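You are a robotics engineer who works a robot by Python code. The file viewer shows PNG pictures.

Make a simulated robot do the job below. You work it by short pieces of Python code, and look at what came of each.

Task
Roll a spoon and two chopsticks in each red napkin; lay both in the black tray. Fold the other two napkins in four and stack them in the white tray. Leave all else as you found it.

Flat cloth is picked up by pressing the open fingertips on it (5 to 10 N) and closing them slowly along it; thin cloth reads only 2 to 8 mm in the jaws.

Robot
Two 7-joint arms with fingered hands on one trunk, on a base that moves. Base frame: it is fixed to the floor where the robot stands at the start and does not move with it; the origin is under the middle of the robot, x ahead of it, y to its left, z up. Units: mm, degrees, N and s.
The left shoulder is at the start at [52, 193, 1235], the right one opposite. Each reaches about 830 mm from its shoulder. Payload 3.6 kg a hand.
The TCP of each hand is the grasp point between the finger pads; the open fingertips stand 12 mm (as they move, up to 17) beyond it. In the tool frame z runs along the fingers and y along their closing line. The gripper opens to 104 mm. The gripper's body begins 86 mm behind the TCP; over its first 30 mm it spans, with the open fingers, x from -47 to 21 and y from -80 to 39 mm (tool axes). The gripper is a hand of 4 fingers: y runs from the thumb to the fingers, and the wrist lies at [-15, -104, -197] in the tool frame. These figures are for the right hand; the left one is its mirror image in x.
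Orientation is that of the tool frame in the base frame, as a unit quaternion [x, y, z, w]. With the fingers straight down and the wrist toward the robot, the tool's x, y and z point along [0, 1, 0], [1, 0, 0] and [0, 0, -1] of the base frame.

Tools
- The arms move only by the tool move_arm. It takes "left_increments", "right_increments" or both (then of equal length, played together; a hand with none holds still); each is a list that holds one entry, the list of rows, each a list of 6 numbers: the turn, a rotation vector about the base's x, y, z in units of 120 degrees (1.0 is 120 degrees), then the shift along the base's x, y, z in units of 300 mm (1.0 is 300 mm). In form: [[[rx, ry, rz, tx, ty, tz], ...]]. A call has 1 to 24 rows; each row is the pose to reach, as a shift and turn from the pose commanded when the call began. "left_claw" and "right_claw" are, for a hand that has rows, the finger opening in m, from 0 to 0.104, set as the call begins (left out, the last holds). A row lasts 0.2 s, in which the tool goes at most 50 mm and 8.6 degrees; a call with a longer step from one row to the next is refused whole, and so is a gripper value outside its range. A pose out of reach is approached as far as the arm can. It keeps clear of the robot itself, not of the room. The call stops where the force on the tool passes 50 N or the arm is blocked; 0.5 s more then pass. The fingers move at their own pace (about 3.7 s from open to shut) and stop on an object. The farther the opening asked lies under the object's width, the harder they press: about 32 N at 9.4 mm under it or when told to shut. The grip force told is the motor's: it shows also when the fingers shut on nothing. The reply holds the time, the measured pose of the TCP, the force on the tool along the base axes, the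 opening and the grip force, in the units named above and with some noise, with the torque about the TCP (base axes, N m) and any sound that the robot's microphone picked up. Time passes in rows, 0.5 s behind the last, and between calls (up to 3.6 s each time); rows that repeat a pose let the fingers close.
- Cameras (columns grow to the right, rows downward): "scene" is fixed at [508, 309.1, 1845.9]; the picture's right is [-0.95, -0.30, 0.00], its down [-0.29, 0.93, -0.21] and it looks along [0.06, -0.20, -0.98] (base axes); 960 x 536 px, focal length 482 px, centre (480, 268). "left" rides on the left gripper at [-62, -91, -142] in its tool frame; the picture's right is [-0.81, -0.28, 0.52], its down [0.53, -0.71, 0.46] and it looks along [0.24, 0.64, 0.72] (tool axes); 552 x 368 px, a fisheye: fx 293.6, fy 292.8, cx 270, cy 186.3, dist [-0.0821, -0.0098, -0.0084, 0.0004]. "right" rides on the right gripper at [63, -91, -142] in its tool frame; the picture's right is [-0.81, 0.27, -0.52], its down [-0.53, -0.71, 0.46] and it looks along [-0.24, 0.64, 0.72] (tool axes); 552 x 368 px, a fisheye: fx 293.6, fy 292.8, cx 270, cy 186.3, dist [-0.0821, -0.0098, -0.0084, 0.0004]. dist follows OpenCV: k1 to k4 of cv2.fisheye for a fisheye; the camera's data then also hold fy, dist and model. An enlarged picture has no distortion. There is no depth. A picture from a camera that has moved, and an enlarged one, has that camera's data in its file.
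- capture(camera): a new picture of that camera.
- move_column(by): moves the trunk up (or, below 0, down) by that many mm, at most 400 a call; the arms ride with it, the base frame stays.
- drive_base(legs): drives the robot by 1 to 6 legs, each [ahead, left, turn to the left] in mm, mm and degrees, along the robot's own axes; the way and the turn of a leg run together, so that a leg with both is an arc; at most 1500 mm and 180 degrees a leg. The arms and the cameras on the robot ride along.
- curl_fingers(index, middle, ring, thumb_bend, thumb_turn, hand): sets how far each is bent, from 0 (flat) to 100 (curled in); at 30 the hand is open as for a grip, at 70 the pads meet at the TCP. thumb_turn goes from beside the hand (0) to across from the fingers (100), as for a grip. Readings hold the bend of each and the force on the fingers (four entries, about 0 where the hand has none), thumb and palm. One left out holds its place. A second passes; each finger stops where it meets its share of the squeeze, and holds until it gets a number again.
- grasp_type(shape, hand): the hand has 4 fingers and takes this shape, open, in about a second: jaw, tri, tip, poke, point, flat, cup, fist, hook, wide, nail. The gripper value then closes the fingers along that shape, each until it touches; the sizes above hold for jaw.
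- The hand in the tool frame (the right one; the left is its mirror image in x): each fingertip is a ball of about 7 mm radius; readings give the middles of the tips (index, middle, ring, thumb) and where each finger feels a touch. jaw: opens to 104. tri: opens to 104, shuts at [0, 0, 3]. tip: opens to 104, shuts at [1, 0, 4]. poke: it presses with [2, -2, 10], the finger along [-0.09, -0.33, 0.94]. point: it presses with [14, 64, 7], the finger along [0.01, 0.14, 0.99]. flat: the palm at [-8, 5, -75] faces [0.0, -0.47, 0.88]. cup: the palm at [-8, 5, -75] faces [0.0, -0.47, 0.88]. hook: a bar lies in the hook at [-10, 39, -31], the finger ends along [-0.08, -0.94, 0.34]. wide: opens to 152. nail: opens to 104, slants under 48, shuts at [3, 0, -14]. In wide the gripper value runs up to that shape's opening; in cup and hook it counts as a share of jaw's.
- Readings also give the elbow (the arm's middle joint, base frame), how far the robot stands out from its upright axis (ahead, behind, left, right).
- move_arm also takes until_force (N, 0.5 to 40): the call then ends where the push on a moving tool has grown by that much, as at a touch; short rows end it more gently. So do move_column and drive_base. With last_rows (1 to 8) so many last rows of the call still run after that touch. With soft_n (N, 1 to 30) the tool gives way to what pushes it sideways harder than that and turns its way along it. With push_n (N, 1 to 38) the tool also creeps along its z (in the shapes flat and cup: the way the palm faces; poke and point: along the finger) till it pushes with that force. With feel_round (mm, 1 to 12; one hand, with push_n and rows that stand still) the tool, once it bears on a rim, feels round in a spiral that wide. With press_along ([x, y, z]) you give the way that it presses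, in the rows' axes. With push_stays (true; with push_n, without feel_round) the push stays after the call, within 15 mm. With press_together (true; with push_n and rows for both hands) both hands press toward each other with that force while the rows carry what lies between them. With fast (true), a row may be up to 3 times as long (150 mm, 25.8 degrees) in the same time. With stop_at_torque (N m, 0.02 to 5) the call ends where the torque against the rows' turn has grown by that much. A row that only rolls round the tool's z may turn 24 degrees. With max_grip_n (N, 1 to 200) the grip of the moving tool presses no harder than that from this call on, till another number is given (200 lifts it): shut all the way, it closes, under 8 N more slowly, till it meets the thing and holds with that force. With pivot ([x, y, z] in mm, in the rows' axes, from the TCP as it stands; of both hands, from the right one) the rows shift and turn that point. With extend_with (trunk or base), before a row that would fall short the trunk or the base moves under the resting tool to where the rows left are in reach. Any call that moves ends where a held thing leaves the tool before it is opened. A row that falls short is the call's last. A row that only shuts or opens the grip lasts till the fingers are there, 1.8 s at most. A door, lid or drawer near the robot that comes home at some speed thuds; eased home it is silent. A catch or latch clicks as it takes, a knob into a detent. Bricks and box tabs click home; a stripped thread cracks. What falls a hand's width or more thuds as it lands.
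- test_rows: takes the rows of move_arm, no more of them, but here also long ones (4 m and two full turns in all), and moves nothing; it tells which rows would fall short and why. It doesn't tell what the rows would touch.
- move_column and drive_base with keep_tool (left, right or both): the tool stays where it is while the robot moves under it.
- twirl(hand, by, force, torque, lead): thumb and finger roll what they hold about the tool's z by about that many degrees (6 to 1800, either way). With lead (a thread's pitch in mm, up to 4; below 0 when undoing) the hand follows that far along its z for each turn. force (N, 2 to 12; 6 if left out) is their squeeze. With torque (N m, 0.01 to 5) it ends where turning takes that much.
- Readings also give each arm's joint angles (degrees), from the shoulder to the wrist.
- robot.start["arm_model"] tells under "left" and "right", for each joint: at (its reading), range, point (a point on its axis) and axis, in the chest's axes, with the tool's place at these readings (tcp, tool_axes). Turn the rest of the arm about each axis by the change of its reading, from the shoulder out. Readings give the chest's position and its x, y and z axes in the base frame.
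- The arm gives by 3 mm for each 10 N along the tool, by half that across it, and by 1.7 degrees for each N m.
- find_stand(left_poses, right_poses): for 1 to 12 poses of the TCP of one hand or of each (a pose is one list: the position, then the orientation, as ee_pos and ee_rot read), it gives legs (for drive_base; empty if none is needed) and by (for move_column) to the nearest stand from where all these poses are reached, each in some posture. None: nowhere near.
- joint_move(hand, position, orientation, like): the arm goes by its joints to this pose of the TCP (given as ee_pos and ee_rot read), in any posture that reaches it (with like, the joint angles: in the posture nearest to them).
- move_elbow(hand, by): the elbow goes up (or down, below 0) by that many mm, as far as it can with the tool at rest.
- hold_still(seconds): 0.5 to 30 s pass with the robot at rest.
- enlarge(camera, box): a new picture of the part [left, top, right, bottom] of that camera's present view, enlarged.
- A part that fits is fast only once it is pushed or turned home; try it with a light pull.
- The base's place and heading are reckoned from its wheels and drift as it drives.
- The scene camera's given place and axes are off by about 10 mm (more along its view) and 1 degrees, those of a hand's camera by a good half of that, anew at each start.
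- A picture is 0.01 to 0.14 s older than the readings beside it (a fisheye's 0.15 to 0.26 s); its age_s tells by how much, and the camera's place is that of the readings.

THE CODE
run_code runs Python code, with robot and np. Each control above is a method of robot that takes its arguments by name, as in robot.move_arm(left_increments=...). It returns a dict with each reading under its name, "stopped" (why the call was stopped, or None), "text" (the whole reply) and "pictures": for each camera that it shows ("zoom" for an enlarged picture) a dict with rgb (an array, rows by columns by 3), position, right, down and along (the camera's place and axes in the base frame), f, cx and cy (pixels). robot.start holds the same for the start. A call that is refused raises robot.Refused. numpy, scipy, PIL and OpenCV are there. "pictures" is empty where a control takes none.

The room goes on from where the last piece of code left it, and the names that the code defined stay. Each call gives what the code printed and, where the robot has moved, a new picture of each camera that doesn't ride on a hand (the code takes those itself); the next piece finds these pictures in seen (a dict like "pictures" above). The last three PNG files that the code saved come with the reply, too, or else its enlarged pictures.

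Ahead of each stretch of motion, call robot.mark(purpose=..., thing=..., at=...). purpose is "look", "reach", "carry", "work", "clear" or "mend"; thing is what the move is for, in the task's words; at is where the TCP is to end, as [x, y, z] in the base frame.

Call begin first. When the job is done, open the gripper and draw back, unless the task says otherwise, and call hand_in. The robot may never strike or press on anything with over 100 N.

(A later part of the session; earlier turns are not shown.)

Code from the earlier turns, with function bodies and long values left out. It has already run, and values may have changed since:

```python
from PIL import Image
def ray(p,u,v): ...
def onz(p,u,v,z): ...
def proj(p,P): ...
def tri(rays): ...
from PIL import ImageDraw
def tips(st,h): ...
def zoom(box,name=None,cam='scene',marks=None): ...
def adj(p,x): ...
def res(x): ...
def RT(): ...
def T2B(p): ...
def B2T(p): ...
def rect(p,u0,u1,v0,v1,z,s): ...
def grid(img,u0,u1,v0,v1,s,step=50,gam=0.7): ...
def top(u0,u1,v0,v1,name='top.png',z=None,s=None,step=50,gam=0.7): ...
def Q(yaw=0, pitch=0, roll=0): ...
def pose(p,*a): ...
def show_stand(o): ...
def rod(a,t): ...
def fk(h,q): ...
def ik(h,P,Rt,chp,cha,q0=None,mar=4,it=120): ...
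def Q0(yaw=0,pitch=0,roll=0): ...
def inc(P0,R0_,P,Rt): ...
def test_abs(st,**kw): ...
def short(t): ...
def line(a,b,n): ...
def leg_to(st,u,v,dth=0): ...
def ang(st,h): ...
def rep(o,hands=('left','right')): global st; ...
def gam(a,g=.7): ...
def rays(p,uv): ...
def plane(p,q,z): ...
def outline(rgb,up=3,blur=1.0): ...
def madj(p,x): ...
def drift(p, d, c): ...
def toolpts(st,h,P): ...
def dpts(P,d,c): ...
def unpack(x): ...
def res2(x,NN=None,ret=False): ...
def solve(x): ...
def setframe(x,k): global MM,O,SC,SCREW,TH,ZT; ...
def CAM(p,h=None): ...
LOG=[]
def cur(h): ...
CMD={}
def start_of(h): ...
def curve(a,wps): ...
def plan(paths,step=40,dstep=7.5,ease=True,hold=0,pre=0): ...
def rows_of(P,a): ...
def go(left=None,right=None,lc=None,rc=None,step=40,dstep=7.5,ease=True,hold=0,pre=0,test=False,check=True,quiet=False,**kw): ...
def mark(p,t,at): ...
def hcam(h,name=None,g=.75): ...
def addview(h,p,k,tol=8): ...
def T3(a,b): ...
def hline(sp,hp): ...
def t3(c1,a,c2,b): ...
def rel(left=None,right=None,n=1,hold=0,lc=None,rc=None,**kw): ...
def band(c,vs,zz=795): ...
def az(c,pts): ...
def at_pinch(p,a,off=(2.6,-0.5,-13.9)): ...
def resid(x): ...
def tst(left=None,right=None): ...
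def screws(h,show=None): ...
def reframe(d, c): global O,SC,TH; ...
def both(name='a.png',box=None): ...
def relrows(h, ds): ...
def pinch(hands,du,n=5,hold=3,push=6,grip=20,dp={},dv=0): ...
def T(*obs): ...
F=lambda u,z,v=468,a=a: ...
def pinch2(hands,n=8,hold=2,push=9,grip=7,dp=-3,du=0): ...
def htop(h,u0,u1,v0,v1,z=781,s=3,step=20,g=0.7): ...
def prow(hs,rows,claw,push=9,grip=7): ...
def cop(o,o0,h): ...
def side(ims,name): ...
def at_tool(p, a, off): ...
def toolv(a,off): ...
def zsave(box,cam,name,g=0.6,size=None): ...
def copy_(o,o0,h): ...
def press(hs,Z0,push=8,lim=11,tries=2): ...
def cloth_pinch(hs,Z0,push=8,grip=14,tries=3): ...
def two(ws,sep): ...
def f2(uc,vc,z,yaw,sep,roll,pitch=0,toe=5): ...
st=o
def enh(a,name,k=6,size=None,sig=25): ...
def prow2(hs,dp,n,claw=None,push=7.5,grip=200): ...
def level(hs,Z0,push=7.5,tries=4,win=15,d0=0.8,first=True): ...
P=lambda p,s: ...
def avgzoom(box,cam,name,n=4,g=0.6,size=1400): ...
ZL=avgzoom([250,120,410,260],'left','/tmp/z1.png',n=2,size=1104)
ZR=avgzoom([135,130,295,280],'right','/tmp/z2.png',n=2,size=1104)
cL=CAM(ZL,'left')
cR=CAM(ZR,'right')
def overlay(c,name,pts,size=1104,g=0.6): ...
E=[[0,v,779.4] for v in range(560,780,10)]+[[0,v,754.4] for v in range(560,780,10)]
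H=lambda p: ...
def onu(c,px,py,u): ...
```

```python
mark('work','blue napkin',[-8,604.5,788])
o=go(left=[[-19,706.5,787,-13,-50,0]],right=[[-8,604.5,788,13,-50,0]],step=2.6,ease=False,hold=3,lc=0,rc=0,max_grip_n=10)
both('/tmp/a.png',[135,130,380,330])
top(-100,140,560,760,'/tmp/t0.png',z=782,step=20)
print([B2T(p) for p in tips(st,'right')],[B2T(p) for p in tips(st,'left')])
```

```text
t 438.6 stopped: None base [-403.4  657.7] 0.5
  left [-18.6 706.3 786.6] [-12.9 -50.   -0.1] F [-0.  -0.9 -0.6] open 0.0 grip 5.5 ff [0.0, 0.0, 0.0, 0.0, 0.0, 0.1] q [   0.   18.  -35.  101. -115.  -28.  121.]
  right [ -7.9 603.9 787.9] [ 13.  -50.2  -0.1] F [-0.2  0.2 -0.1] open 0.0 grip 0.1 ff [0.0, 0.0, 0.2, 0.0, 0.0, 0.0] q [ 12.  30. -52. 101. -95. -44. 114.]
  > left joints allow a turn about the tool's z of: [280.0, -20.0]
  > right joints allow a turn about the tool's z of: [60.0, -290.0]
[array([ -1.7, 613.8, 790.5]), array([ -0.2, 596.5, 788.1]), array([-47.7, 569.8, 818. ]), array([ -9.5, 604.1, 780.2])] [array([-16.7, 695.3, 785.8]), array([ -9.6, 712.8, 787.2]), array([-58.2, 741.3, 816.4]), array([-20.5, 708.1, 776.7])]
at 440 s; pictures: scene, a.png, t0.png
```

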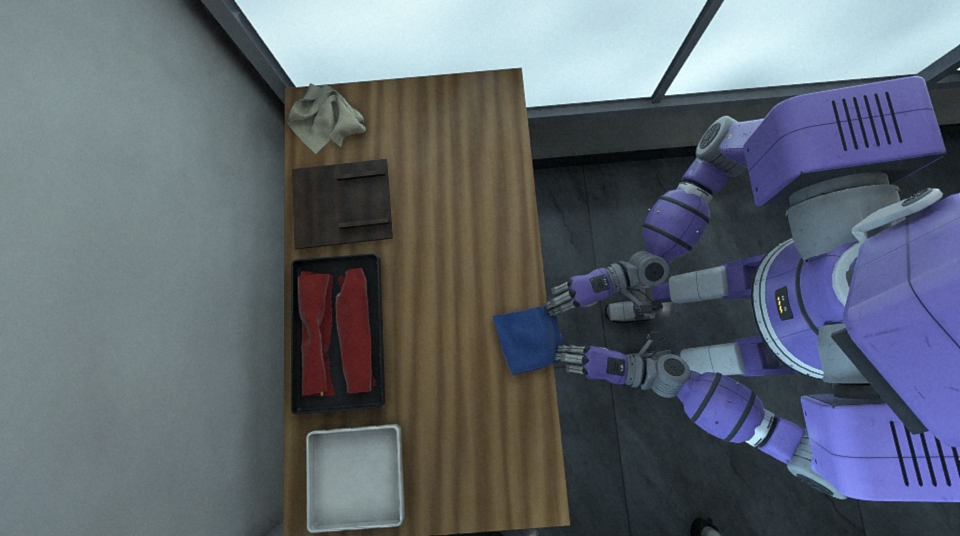

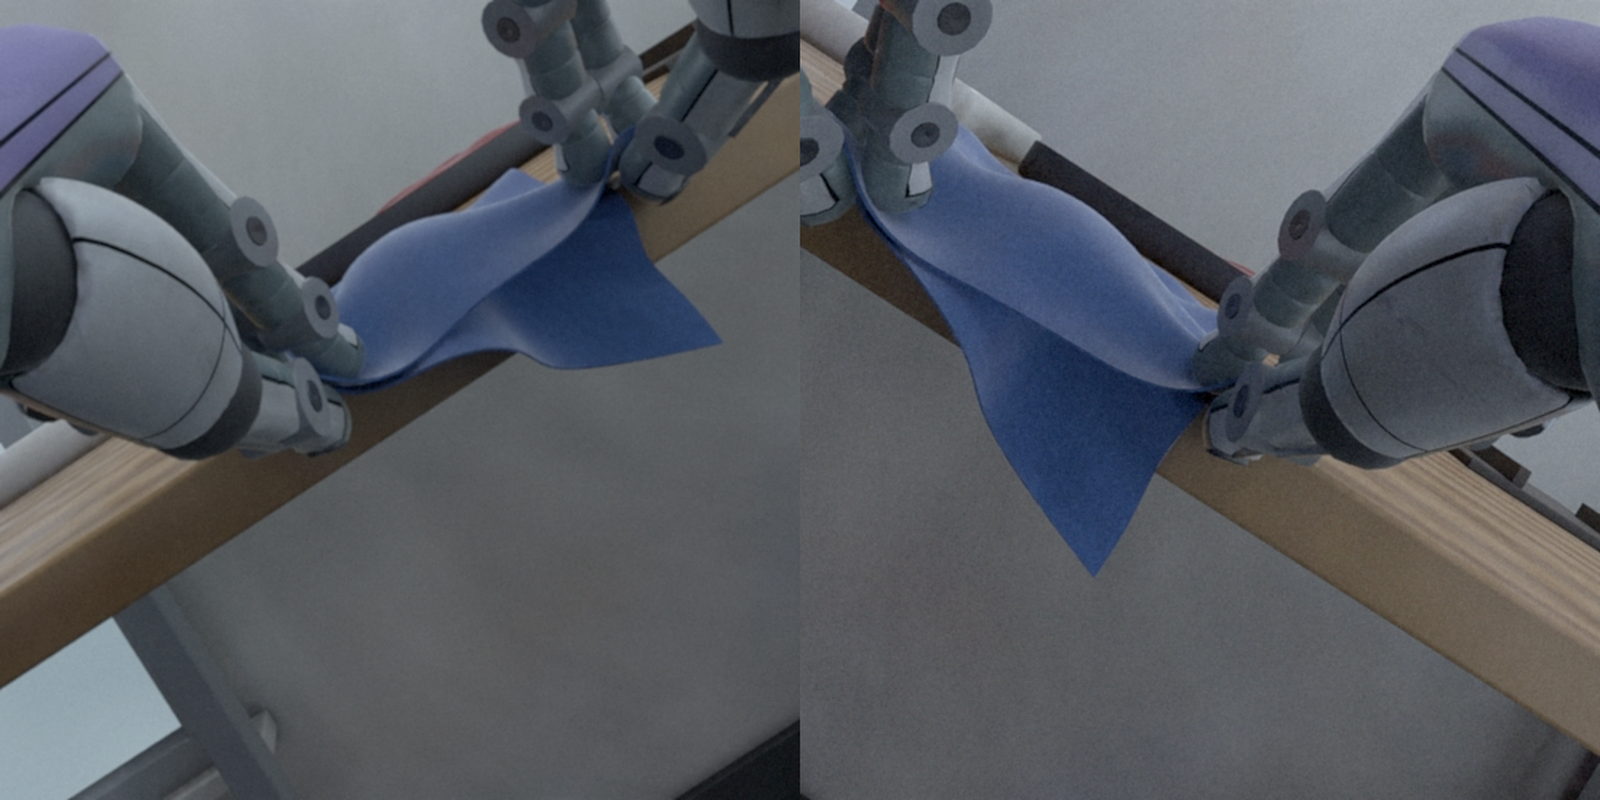

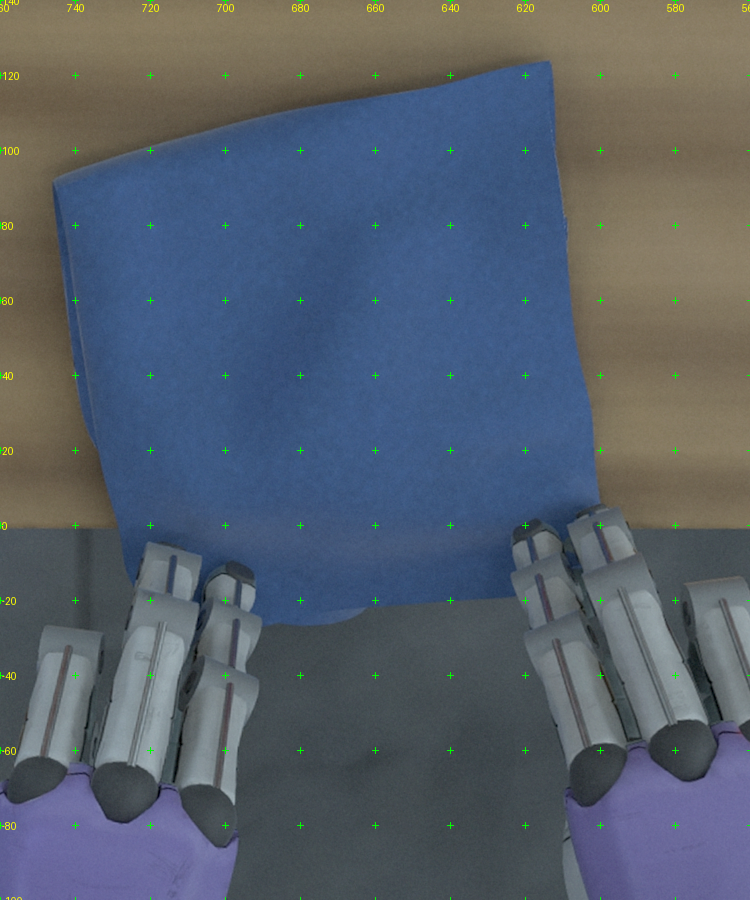

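```python
print(st['right_bend'],st['left_bend'])
o=robot.curl_fingers(index=76,middle=76,hand='right');LOG.append(o);rep(o,['right'])
print(o['right_bend'],o['right_fingertips'])
both('/tmp/a.png',[135,130,380,330])
```

```text
[70.0, 71.0, 95.0, 71.0, 100.0] [70.0, 70.0, 95.0, 70.0, 100.0]
t 440.9 stopped: None base [-403.4  657.7] 0.5
  right [ -7.9 604.2 788.1] [ 12.8 -50.1   0.1] F [-0.3 -0.1  0. ] open 0.0 grip 0.0 ff [0.0, 0.0, 0.0, 0.0, 0.0, 0.0] q [ 12.  30. -52. 101. -95. -44. 114.]
[60.0, 67.0, 100.0, 70.0, 100.0] [[6.8, 16.3, 7.5], [-10.6, 9.4, 5.6], [-24.9, -6.6, -62.8], [1.6, 5.7, -0.2]]
at 441 s; pictures: scene, a.png
```

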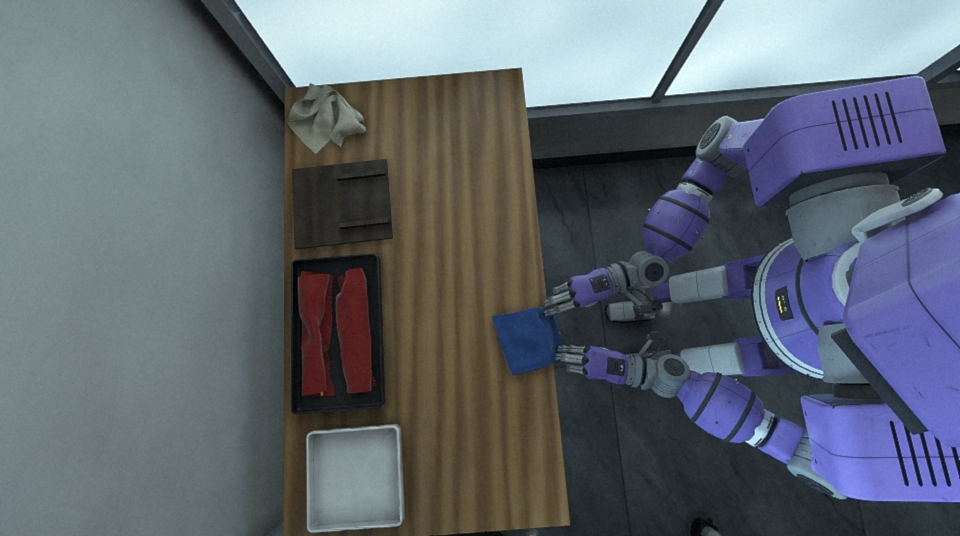

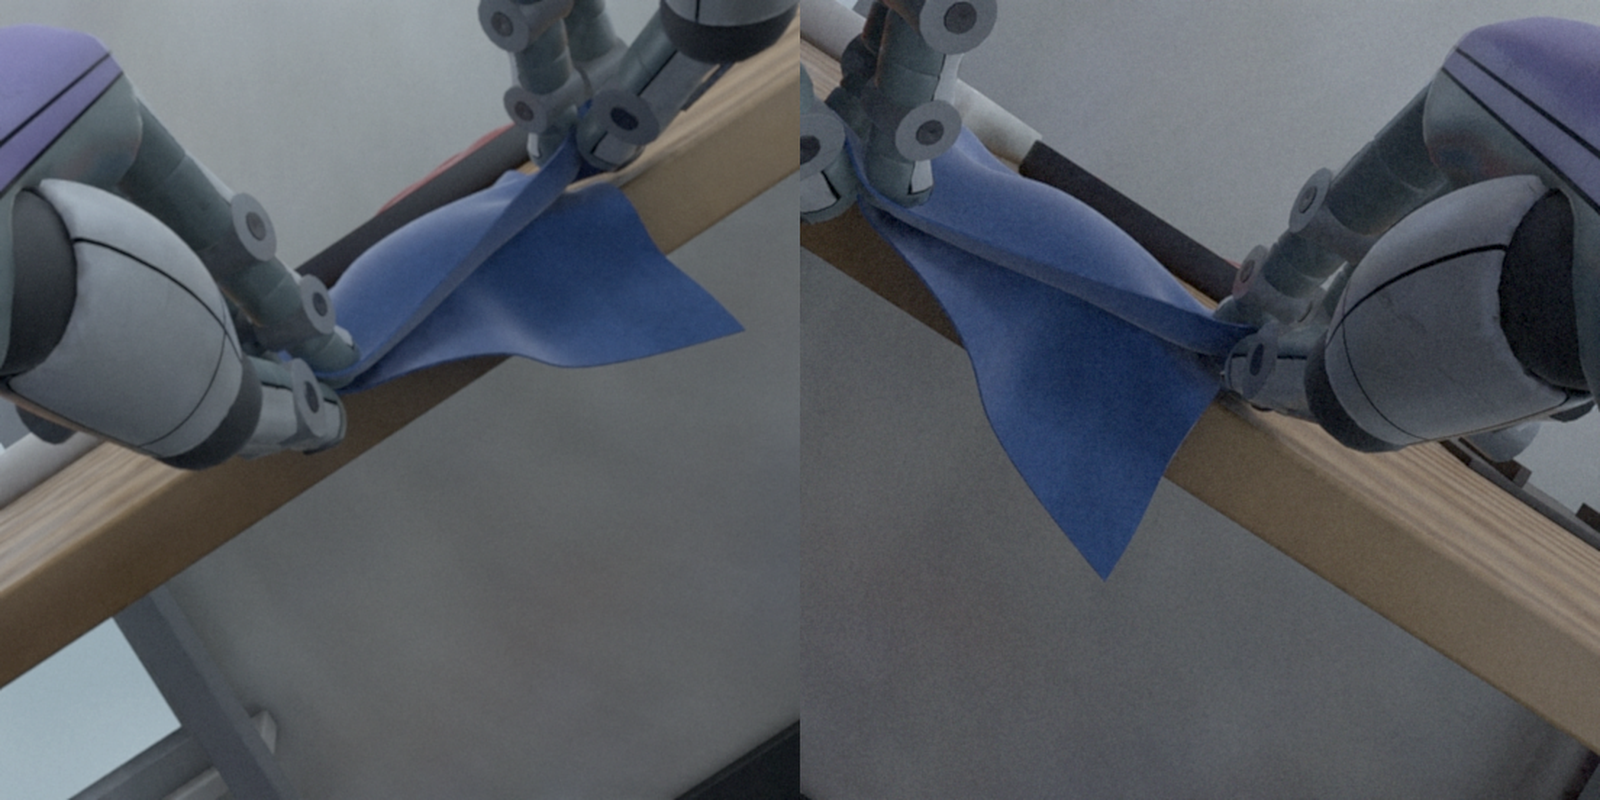

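```python
mark('mend','blue napkin',[-38,615,790])
o=go(right=[[-14,607,800,13,-50,0],[-30,613,798,13,-50,0],[-39,616,788,13,-50,0]],step=7,hold=1)
both('/tmp/a.png',[135,130,380,330])
top(-100,140,560,760,'/tmp/t0.png',z=782,step=20)
```

```text
t 443.1 stopped: None base [-403.3  657.7] 0.5
  right [-38.6 615.5 788.1] [ 12.8 -50.1  -0. ] F [-0.3 -0.1 -0.3] open 0.0 grip 0.0 ff [0.0, 0.0, 0.1, 0.1, 0.1, 0.1] q [  9.  30. -54. 102. -98. -46. 113.]
  > right joints allow a turn about the tool's z of: [50.0, -280.0]
at 443 s; pictures: scene, a.png, t0.png
```

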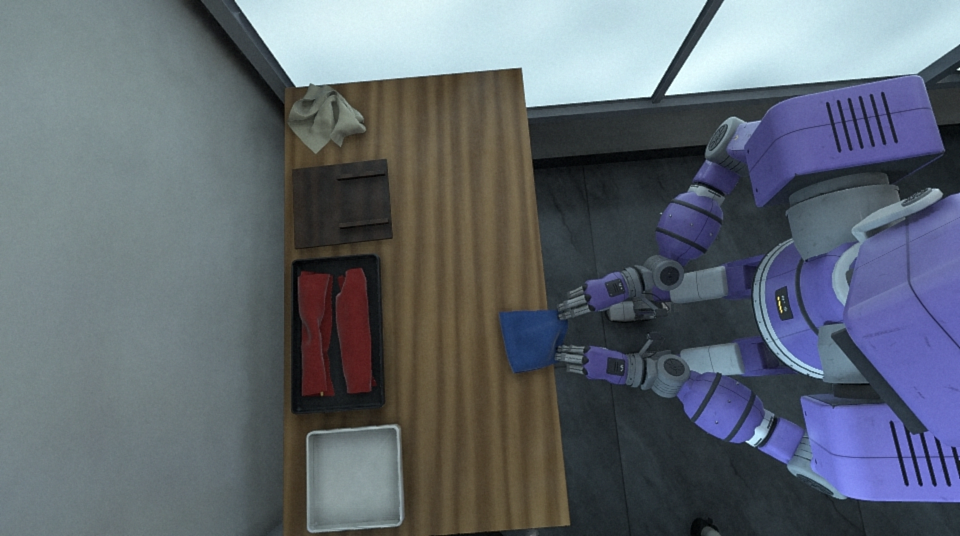

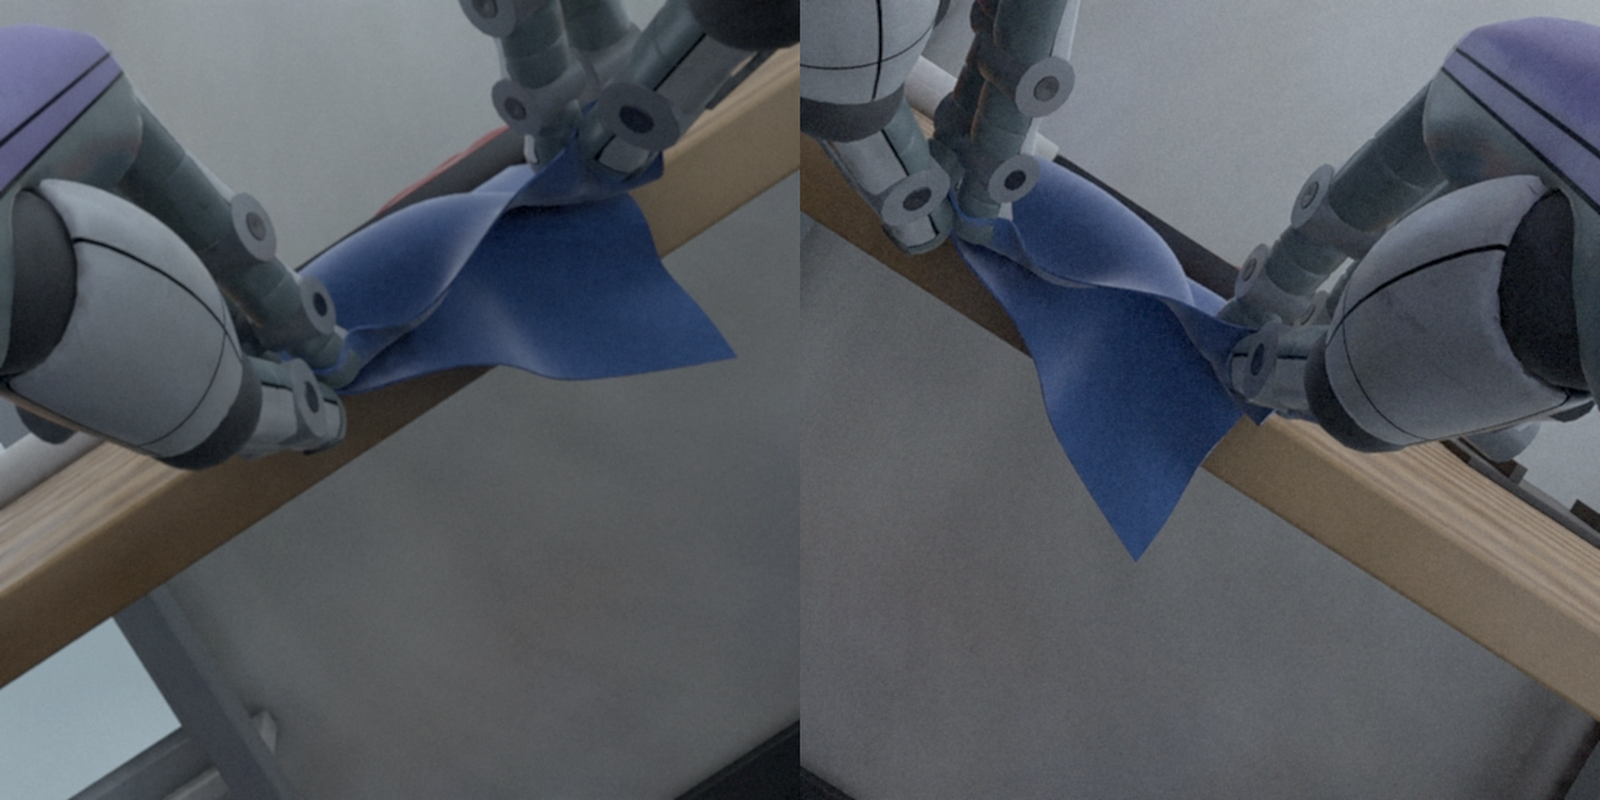

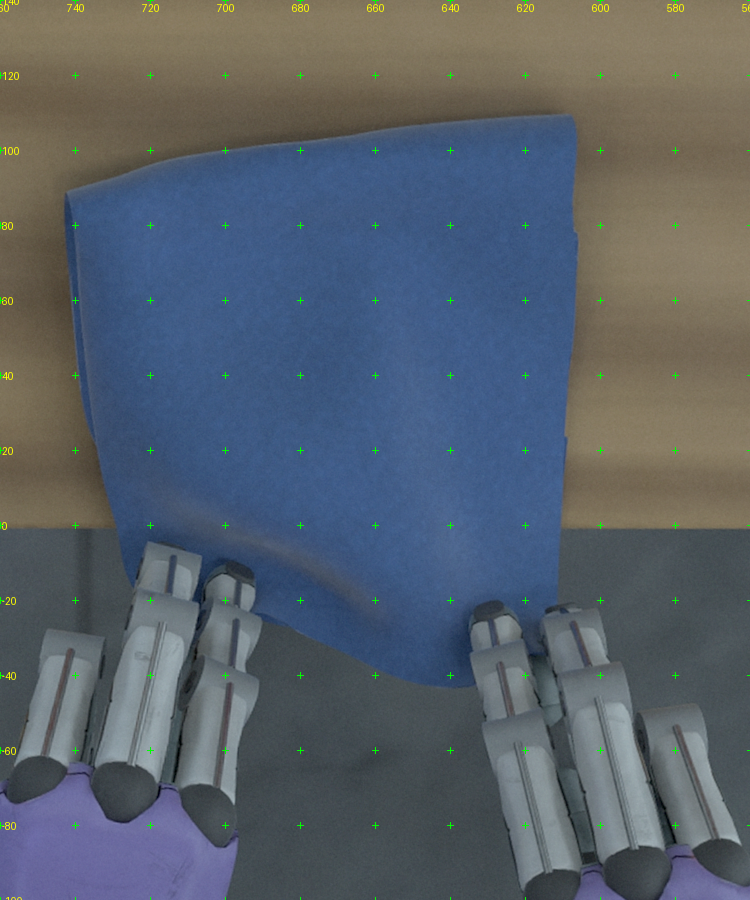

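```python
mark('mend','blue napkin',[-52,620,762])
o=go(right=[[-40,616,785,13,-50,0],[-52,618,772,13,-50,0],[-56,622,758,13,-50,0]],step=8,pre=2,rc=55,hold=1)
both('/tmp/a.png',[135,130,400,330])
top(-100,140,560,760,'/tmp/t0.png',z=782,step=20)
print(st['right_shape'],st['right_fingertips'],[B2T(p) for p in tips(st,'right')],st['left_grip_force'])
```

```text
t 445.9 stopped: None base [-403.4  657.7] 0.5
  right [-56.1 621.8 757.7] [ 12.8 -50.1  -0. ] F [-0.5  0.5  0. ] open 53.6 grip 0.1 ff [0.0, 0.1, 0.0, 0.1, 0.0, 0.0] q [  10.   28.  -57.   95. -104.  -50.  120.]
  > right joints allow a turn about the tool's z of: [50.0, -60.0]
tri [[8.7, 34.5, 4.0], [-8.7, 35.3, 3.2], [-24.7, -7.0, -55.7], [0.8, -35.5, 2.8]] [array([-33.5, 635.9, 781.6]), array([-29.7, 618.9, 782.7]), array([-96.7, 587.2, 788. ]), array([-76.4, 618. , 728.7])] 10.0
at 446 s; pictures: scene, a.png, t0.png
```

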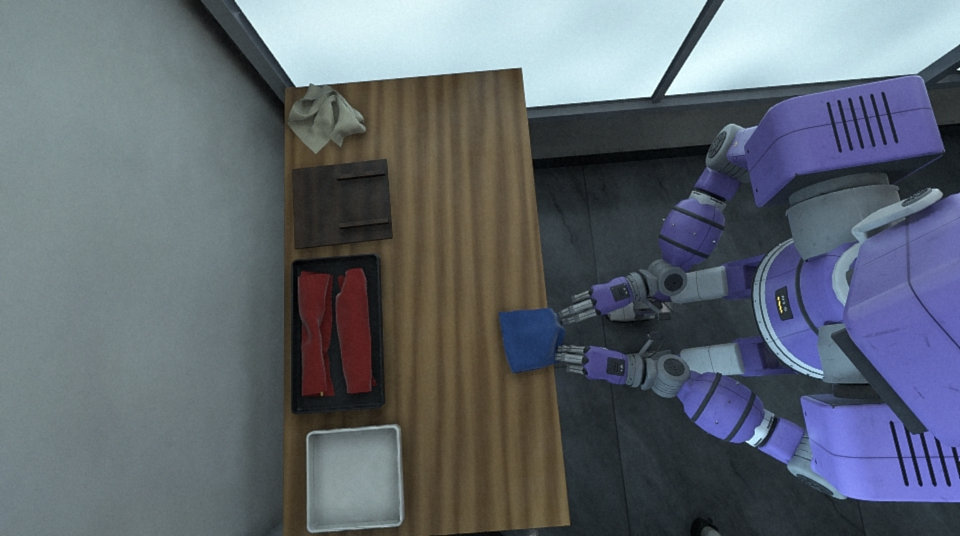

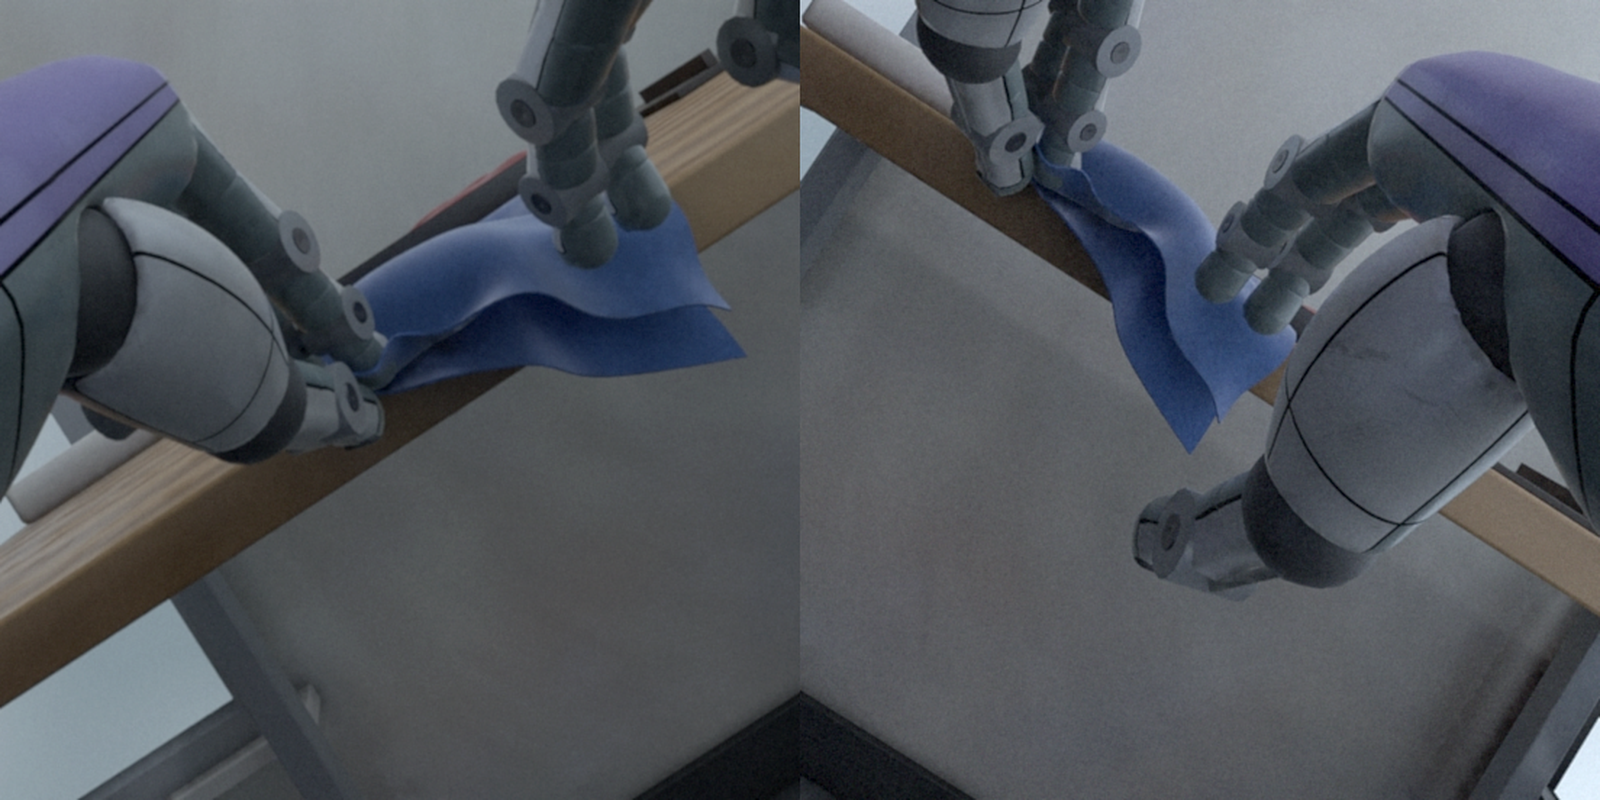

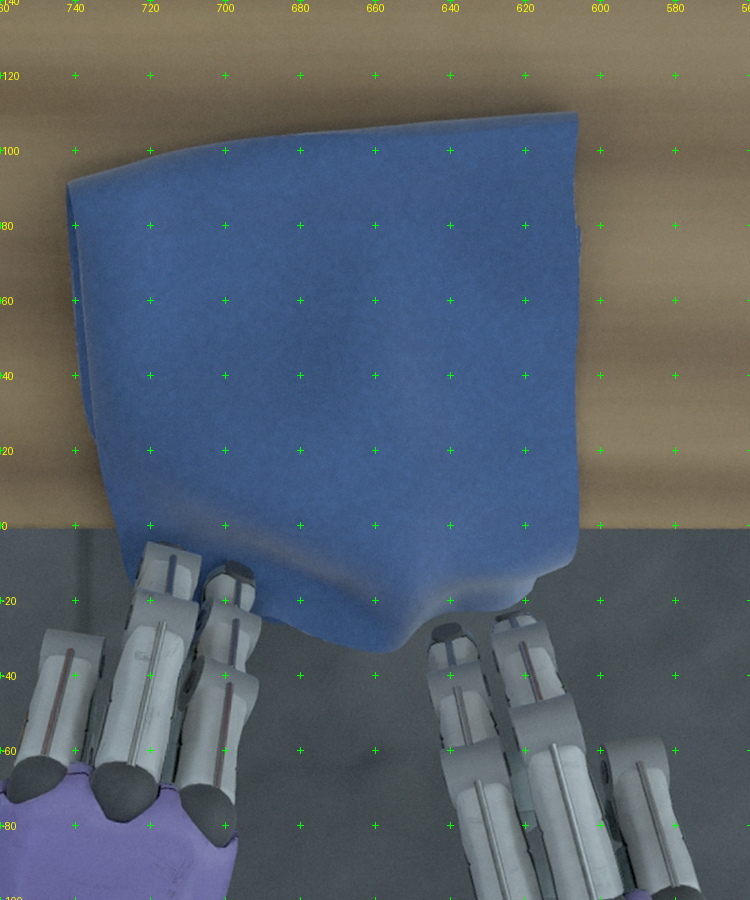

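```python
ZL=avgzoom([270,150,420,290],'left','/tmp/z1.png',n=2,size=1104)
ZR=avgzoom([200,150,340,290],'right','/tmp/z2.png',n=2,size=1104)
ZS=avgzoom([535,295,599,349],'scene','/tmp/z3.png',n=2,size=960)
cL=CAM(ZL,'left');cR=CAM(ZR,'right');cS=CAM(ZS)
E=[[-18,v,z] for v in range(610,671,10) for z in range(730,781,10)]
overlay(cL,'/tmp/z1.png',E);overlay(cR,'/tmp/z2.png',E)
```

```text
at 446 s; pictures: z3.png, z1.png, z2.png
```

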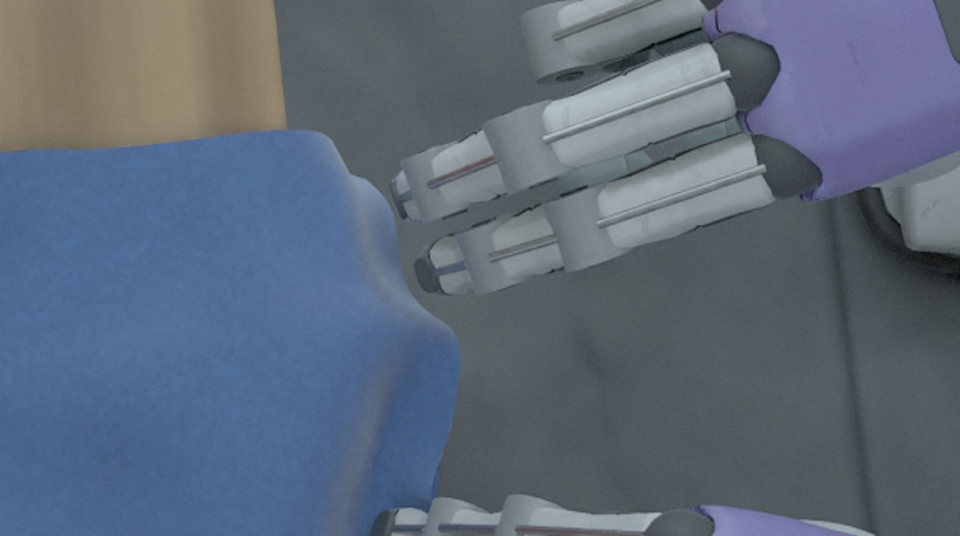

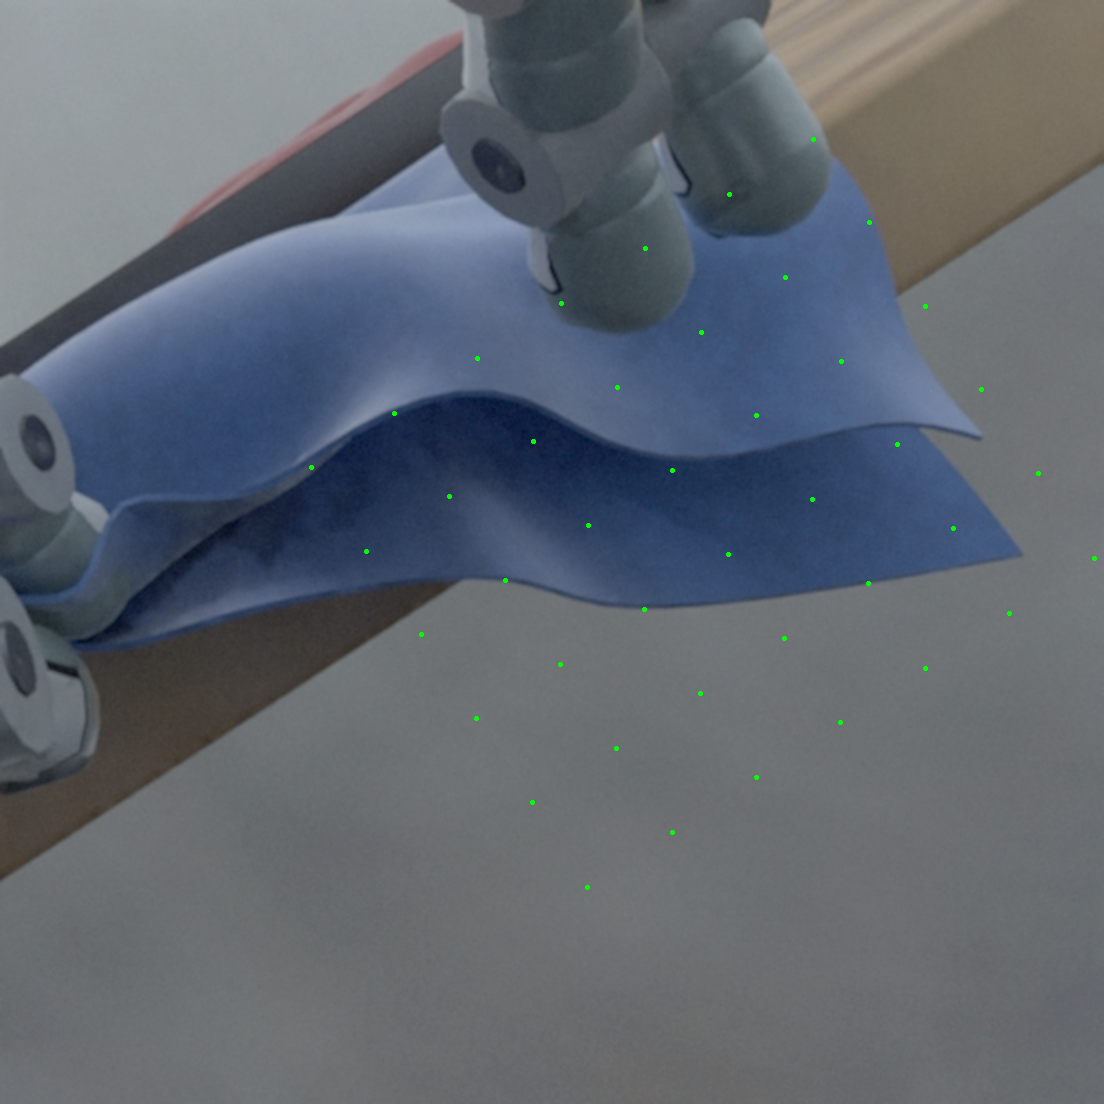

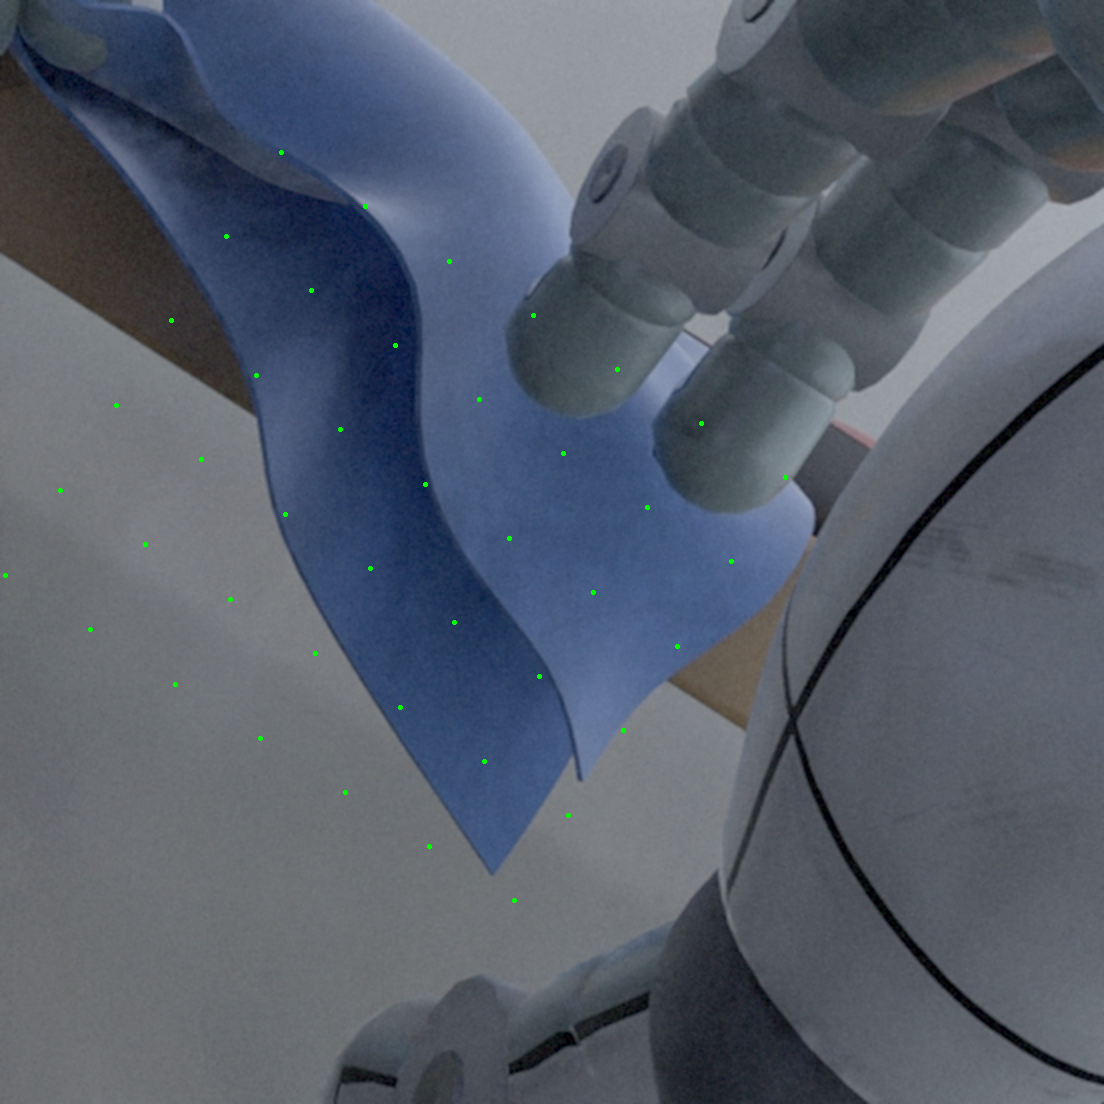

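```python
def thumb_at(p,a,o):
    return at_tool(p,a,[0,-(o/2+8.3),2.5])
a=[14,-50,0]
path=[thumb_at(p,a,100) for p in([-62,622,720],[-30,630,720],[2,631,722],[2,631,733],[-17,631,754],[-24,631,771])]
print(np.round(path,1))
mark('reach','blue napkin',path[2])
o=go(right=path[:3],rc=100,step=12,pre=2)
print(st['right_fingertips'],[B2T(p) for p in tips(st,'right')])
both('/tmp/a.png',[100,100,420,340])
```

```text
[[-27.5 630.6 766.3  14.  -50.    0. ]
 [  4.5 638.6 766.3  14.  -50.    0. ]
 [ 36.5 639.6 768.3  14.  -50.    0. ]
 [ 36.5 639.6 779.3  14.  -50.    0. ]
 [ 17.5 639.6 800.3  14.  -50.    0. ]
 [ 10.5 639.6 817.3  14.  -50.    0. ]]
t 449.2 stopped: None base [-403.3  657.7] 0.5
  right [ 36.5 639.8 768.7] [ 14.2 -50.1  -0. ] F [-0.3 -0.2 -0.2] open 97.6 grip 0.1 ff [0.0, 0.1, 0.1, 0.0, 0.1, 0.0] q [ 20.  22. -53.  90. -96. -40. 116.]
  > right joints allow a turn about the tool's z of: [40.0, -240.0]
[[8.8, 52.2, 5.3], [-9.3, 57.4, 4.1], [-24.7, -7.0, -55.7], [0.1, -58.6, 2.1]] [array([ 70.7, 657.6, 805.3]), array([ 77.5, 640.6, 810.1]), array([ -3.2, 604.3, 799.1]), array([  1.6, 631. , 722.4])]
at 449 s; pictures: scene, a.png
```

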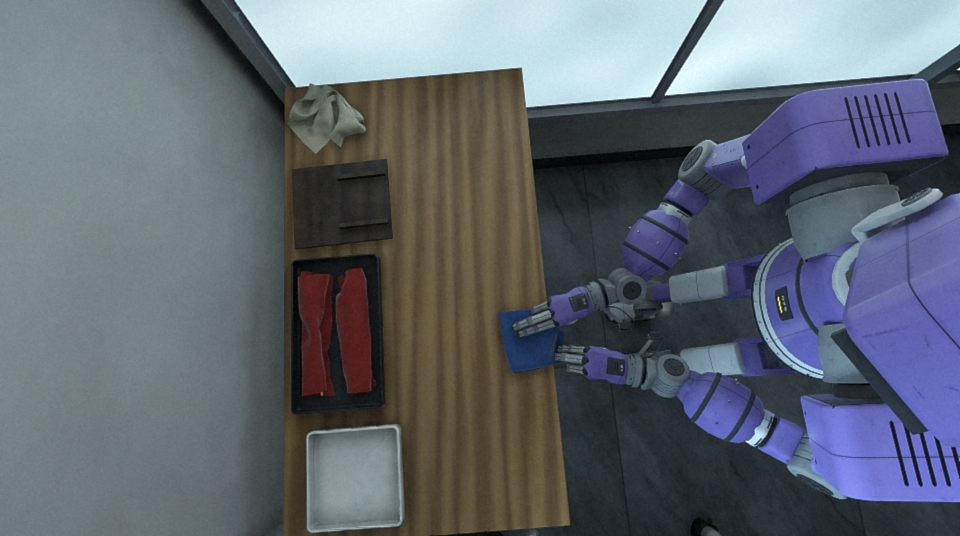

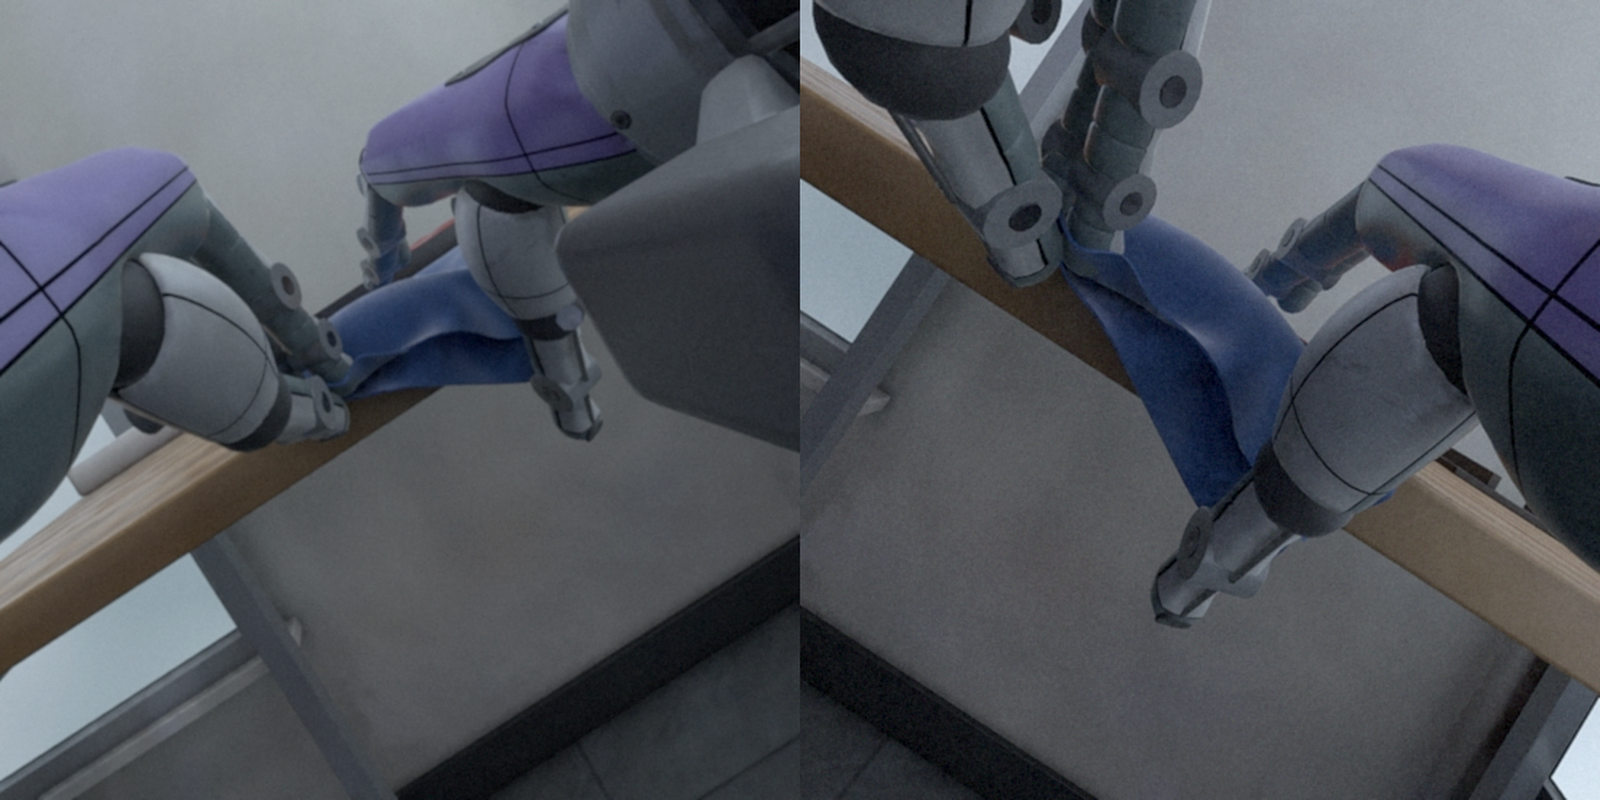

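```python
def timed(h,poses,claw=None,**kw):
    c=CMD.get(h,cur(h))
    a={h+'_increments':rows_of(np.array(poses,float),np.array(c))}
    if claw is not None:a[h+'_claw']=claw/1000
    o=robot.move_arm(**a,**kw);LOG.append(o);CMD[h]=np.array(poses[-1],float)
    if o['stopped']: CMD.pop(h,None)
    rep(o,[h]);return o
tt=np.arange(1,11)*0.2
tu=np.interp(tt,[0,.4,1.0,1.4,1.8],[2,-1,-13,-21,-25]);tz=np.interp(tt,[0,.4,1.0,1.4,1.8],[722,731,748,762,773])
poses=[thumb_at([u_,631,z_],a,max(45,98-28*t_)) for u_,z_,t_ in zip(tu,tz,tt)]
mark('work','blue napkin',poses[-1])
o=timed('right',poses,45)
print([B2T(p) for p in tips(st,'right')])
both('/tmp/a.png',[135,130,400,330])
top(-100,140,560,760,'/tmp/t0.png',z=782,step=20)
```

```text
t 451.2 stopped: stopped in row 9 (right hand): the held thing left the tool; the commanded pose is now the measured one base [-403.3  657.7] 0.5
  right [ -4.9 635.9 798.1] [ 14.2 -50.1  -0. ] F [-0.3  0.2 -0.6] open 43.2 grip 0.1 ff [0.0, 0.1, 0.0, 0.0, 0.1, 0.0] q [ 13.  26. -52. 101. -94. -42. 109.]
  > right joints allow a turn about the tool's z of: [50.0, -290.0]
  > stopped in row 9 (right hand): the held thing left the tool; the commanded pose is now the measured one
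[array([ 13.6, 649.1, 818. ]), array([ 17.9, 631.9, 817.4]), array([-46.2, 600.6, 828.4]), array([-20.9, 631.8, 774. ])]
at 451 s; pictures: scene, a.png, t0.png
```

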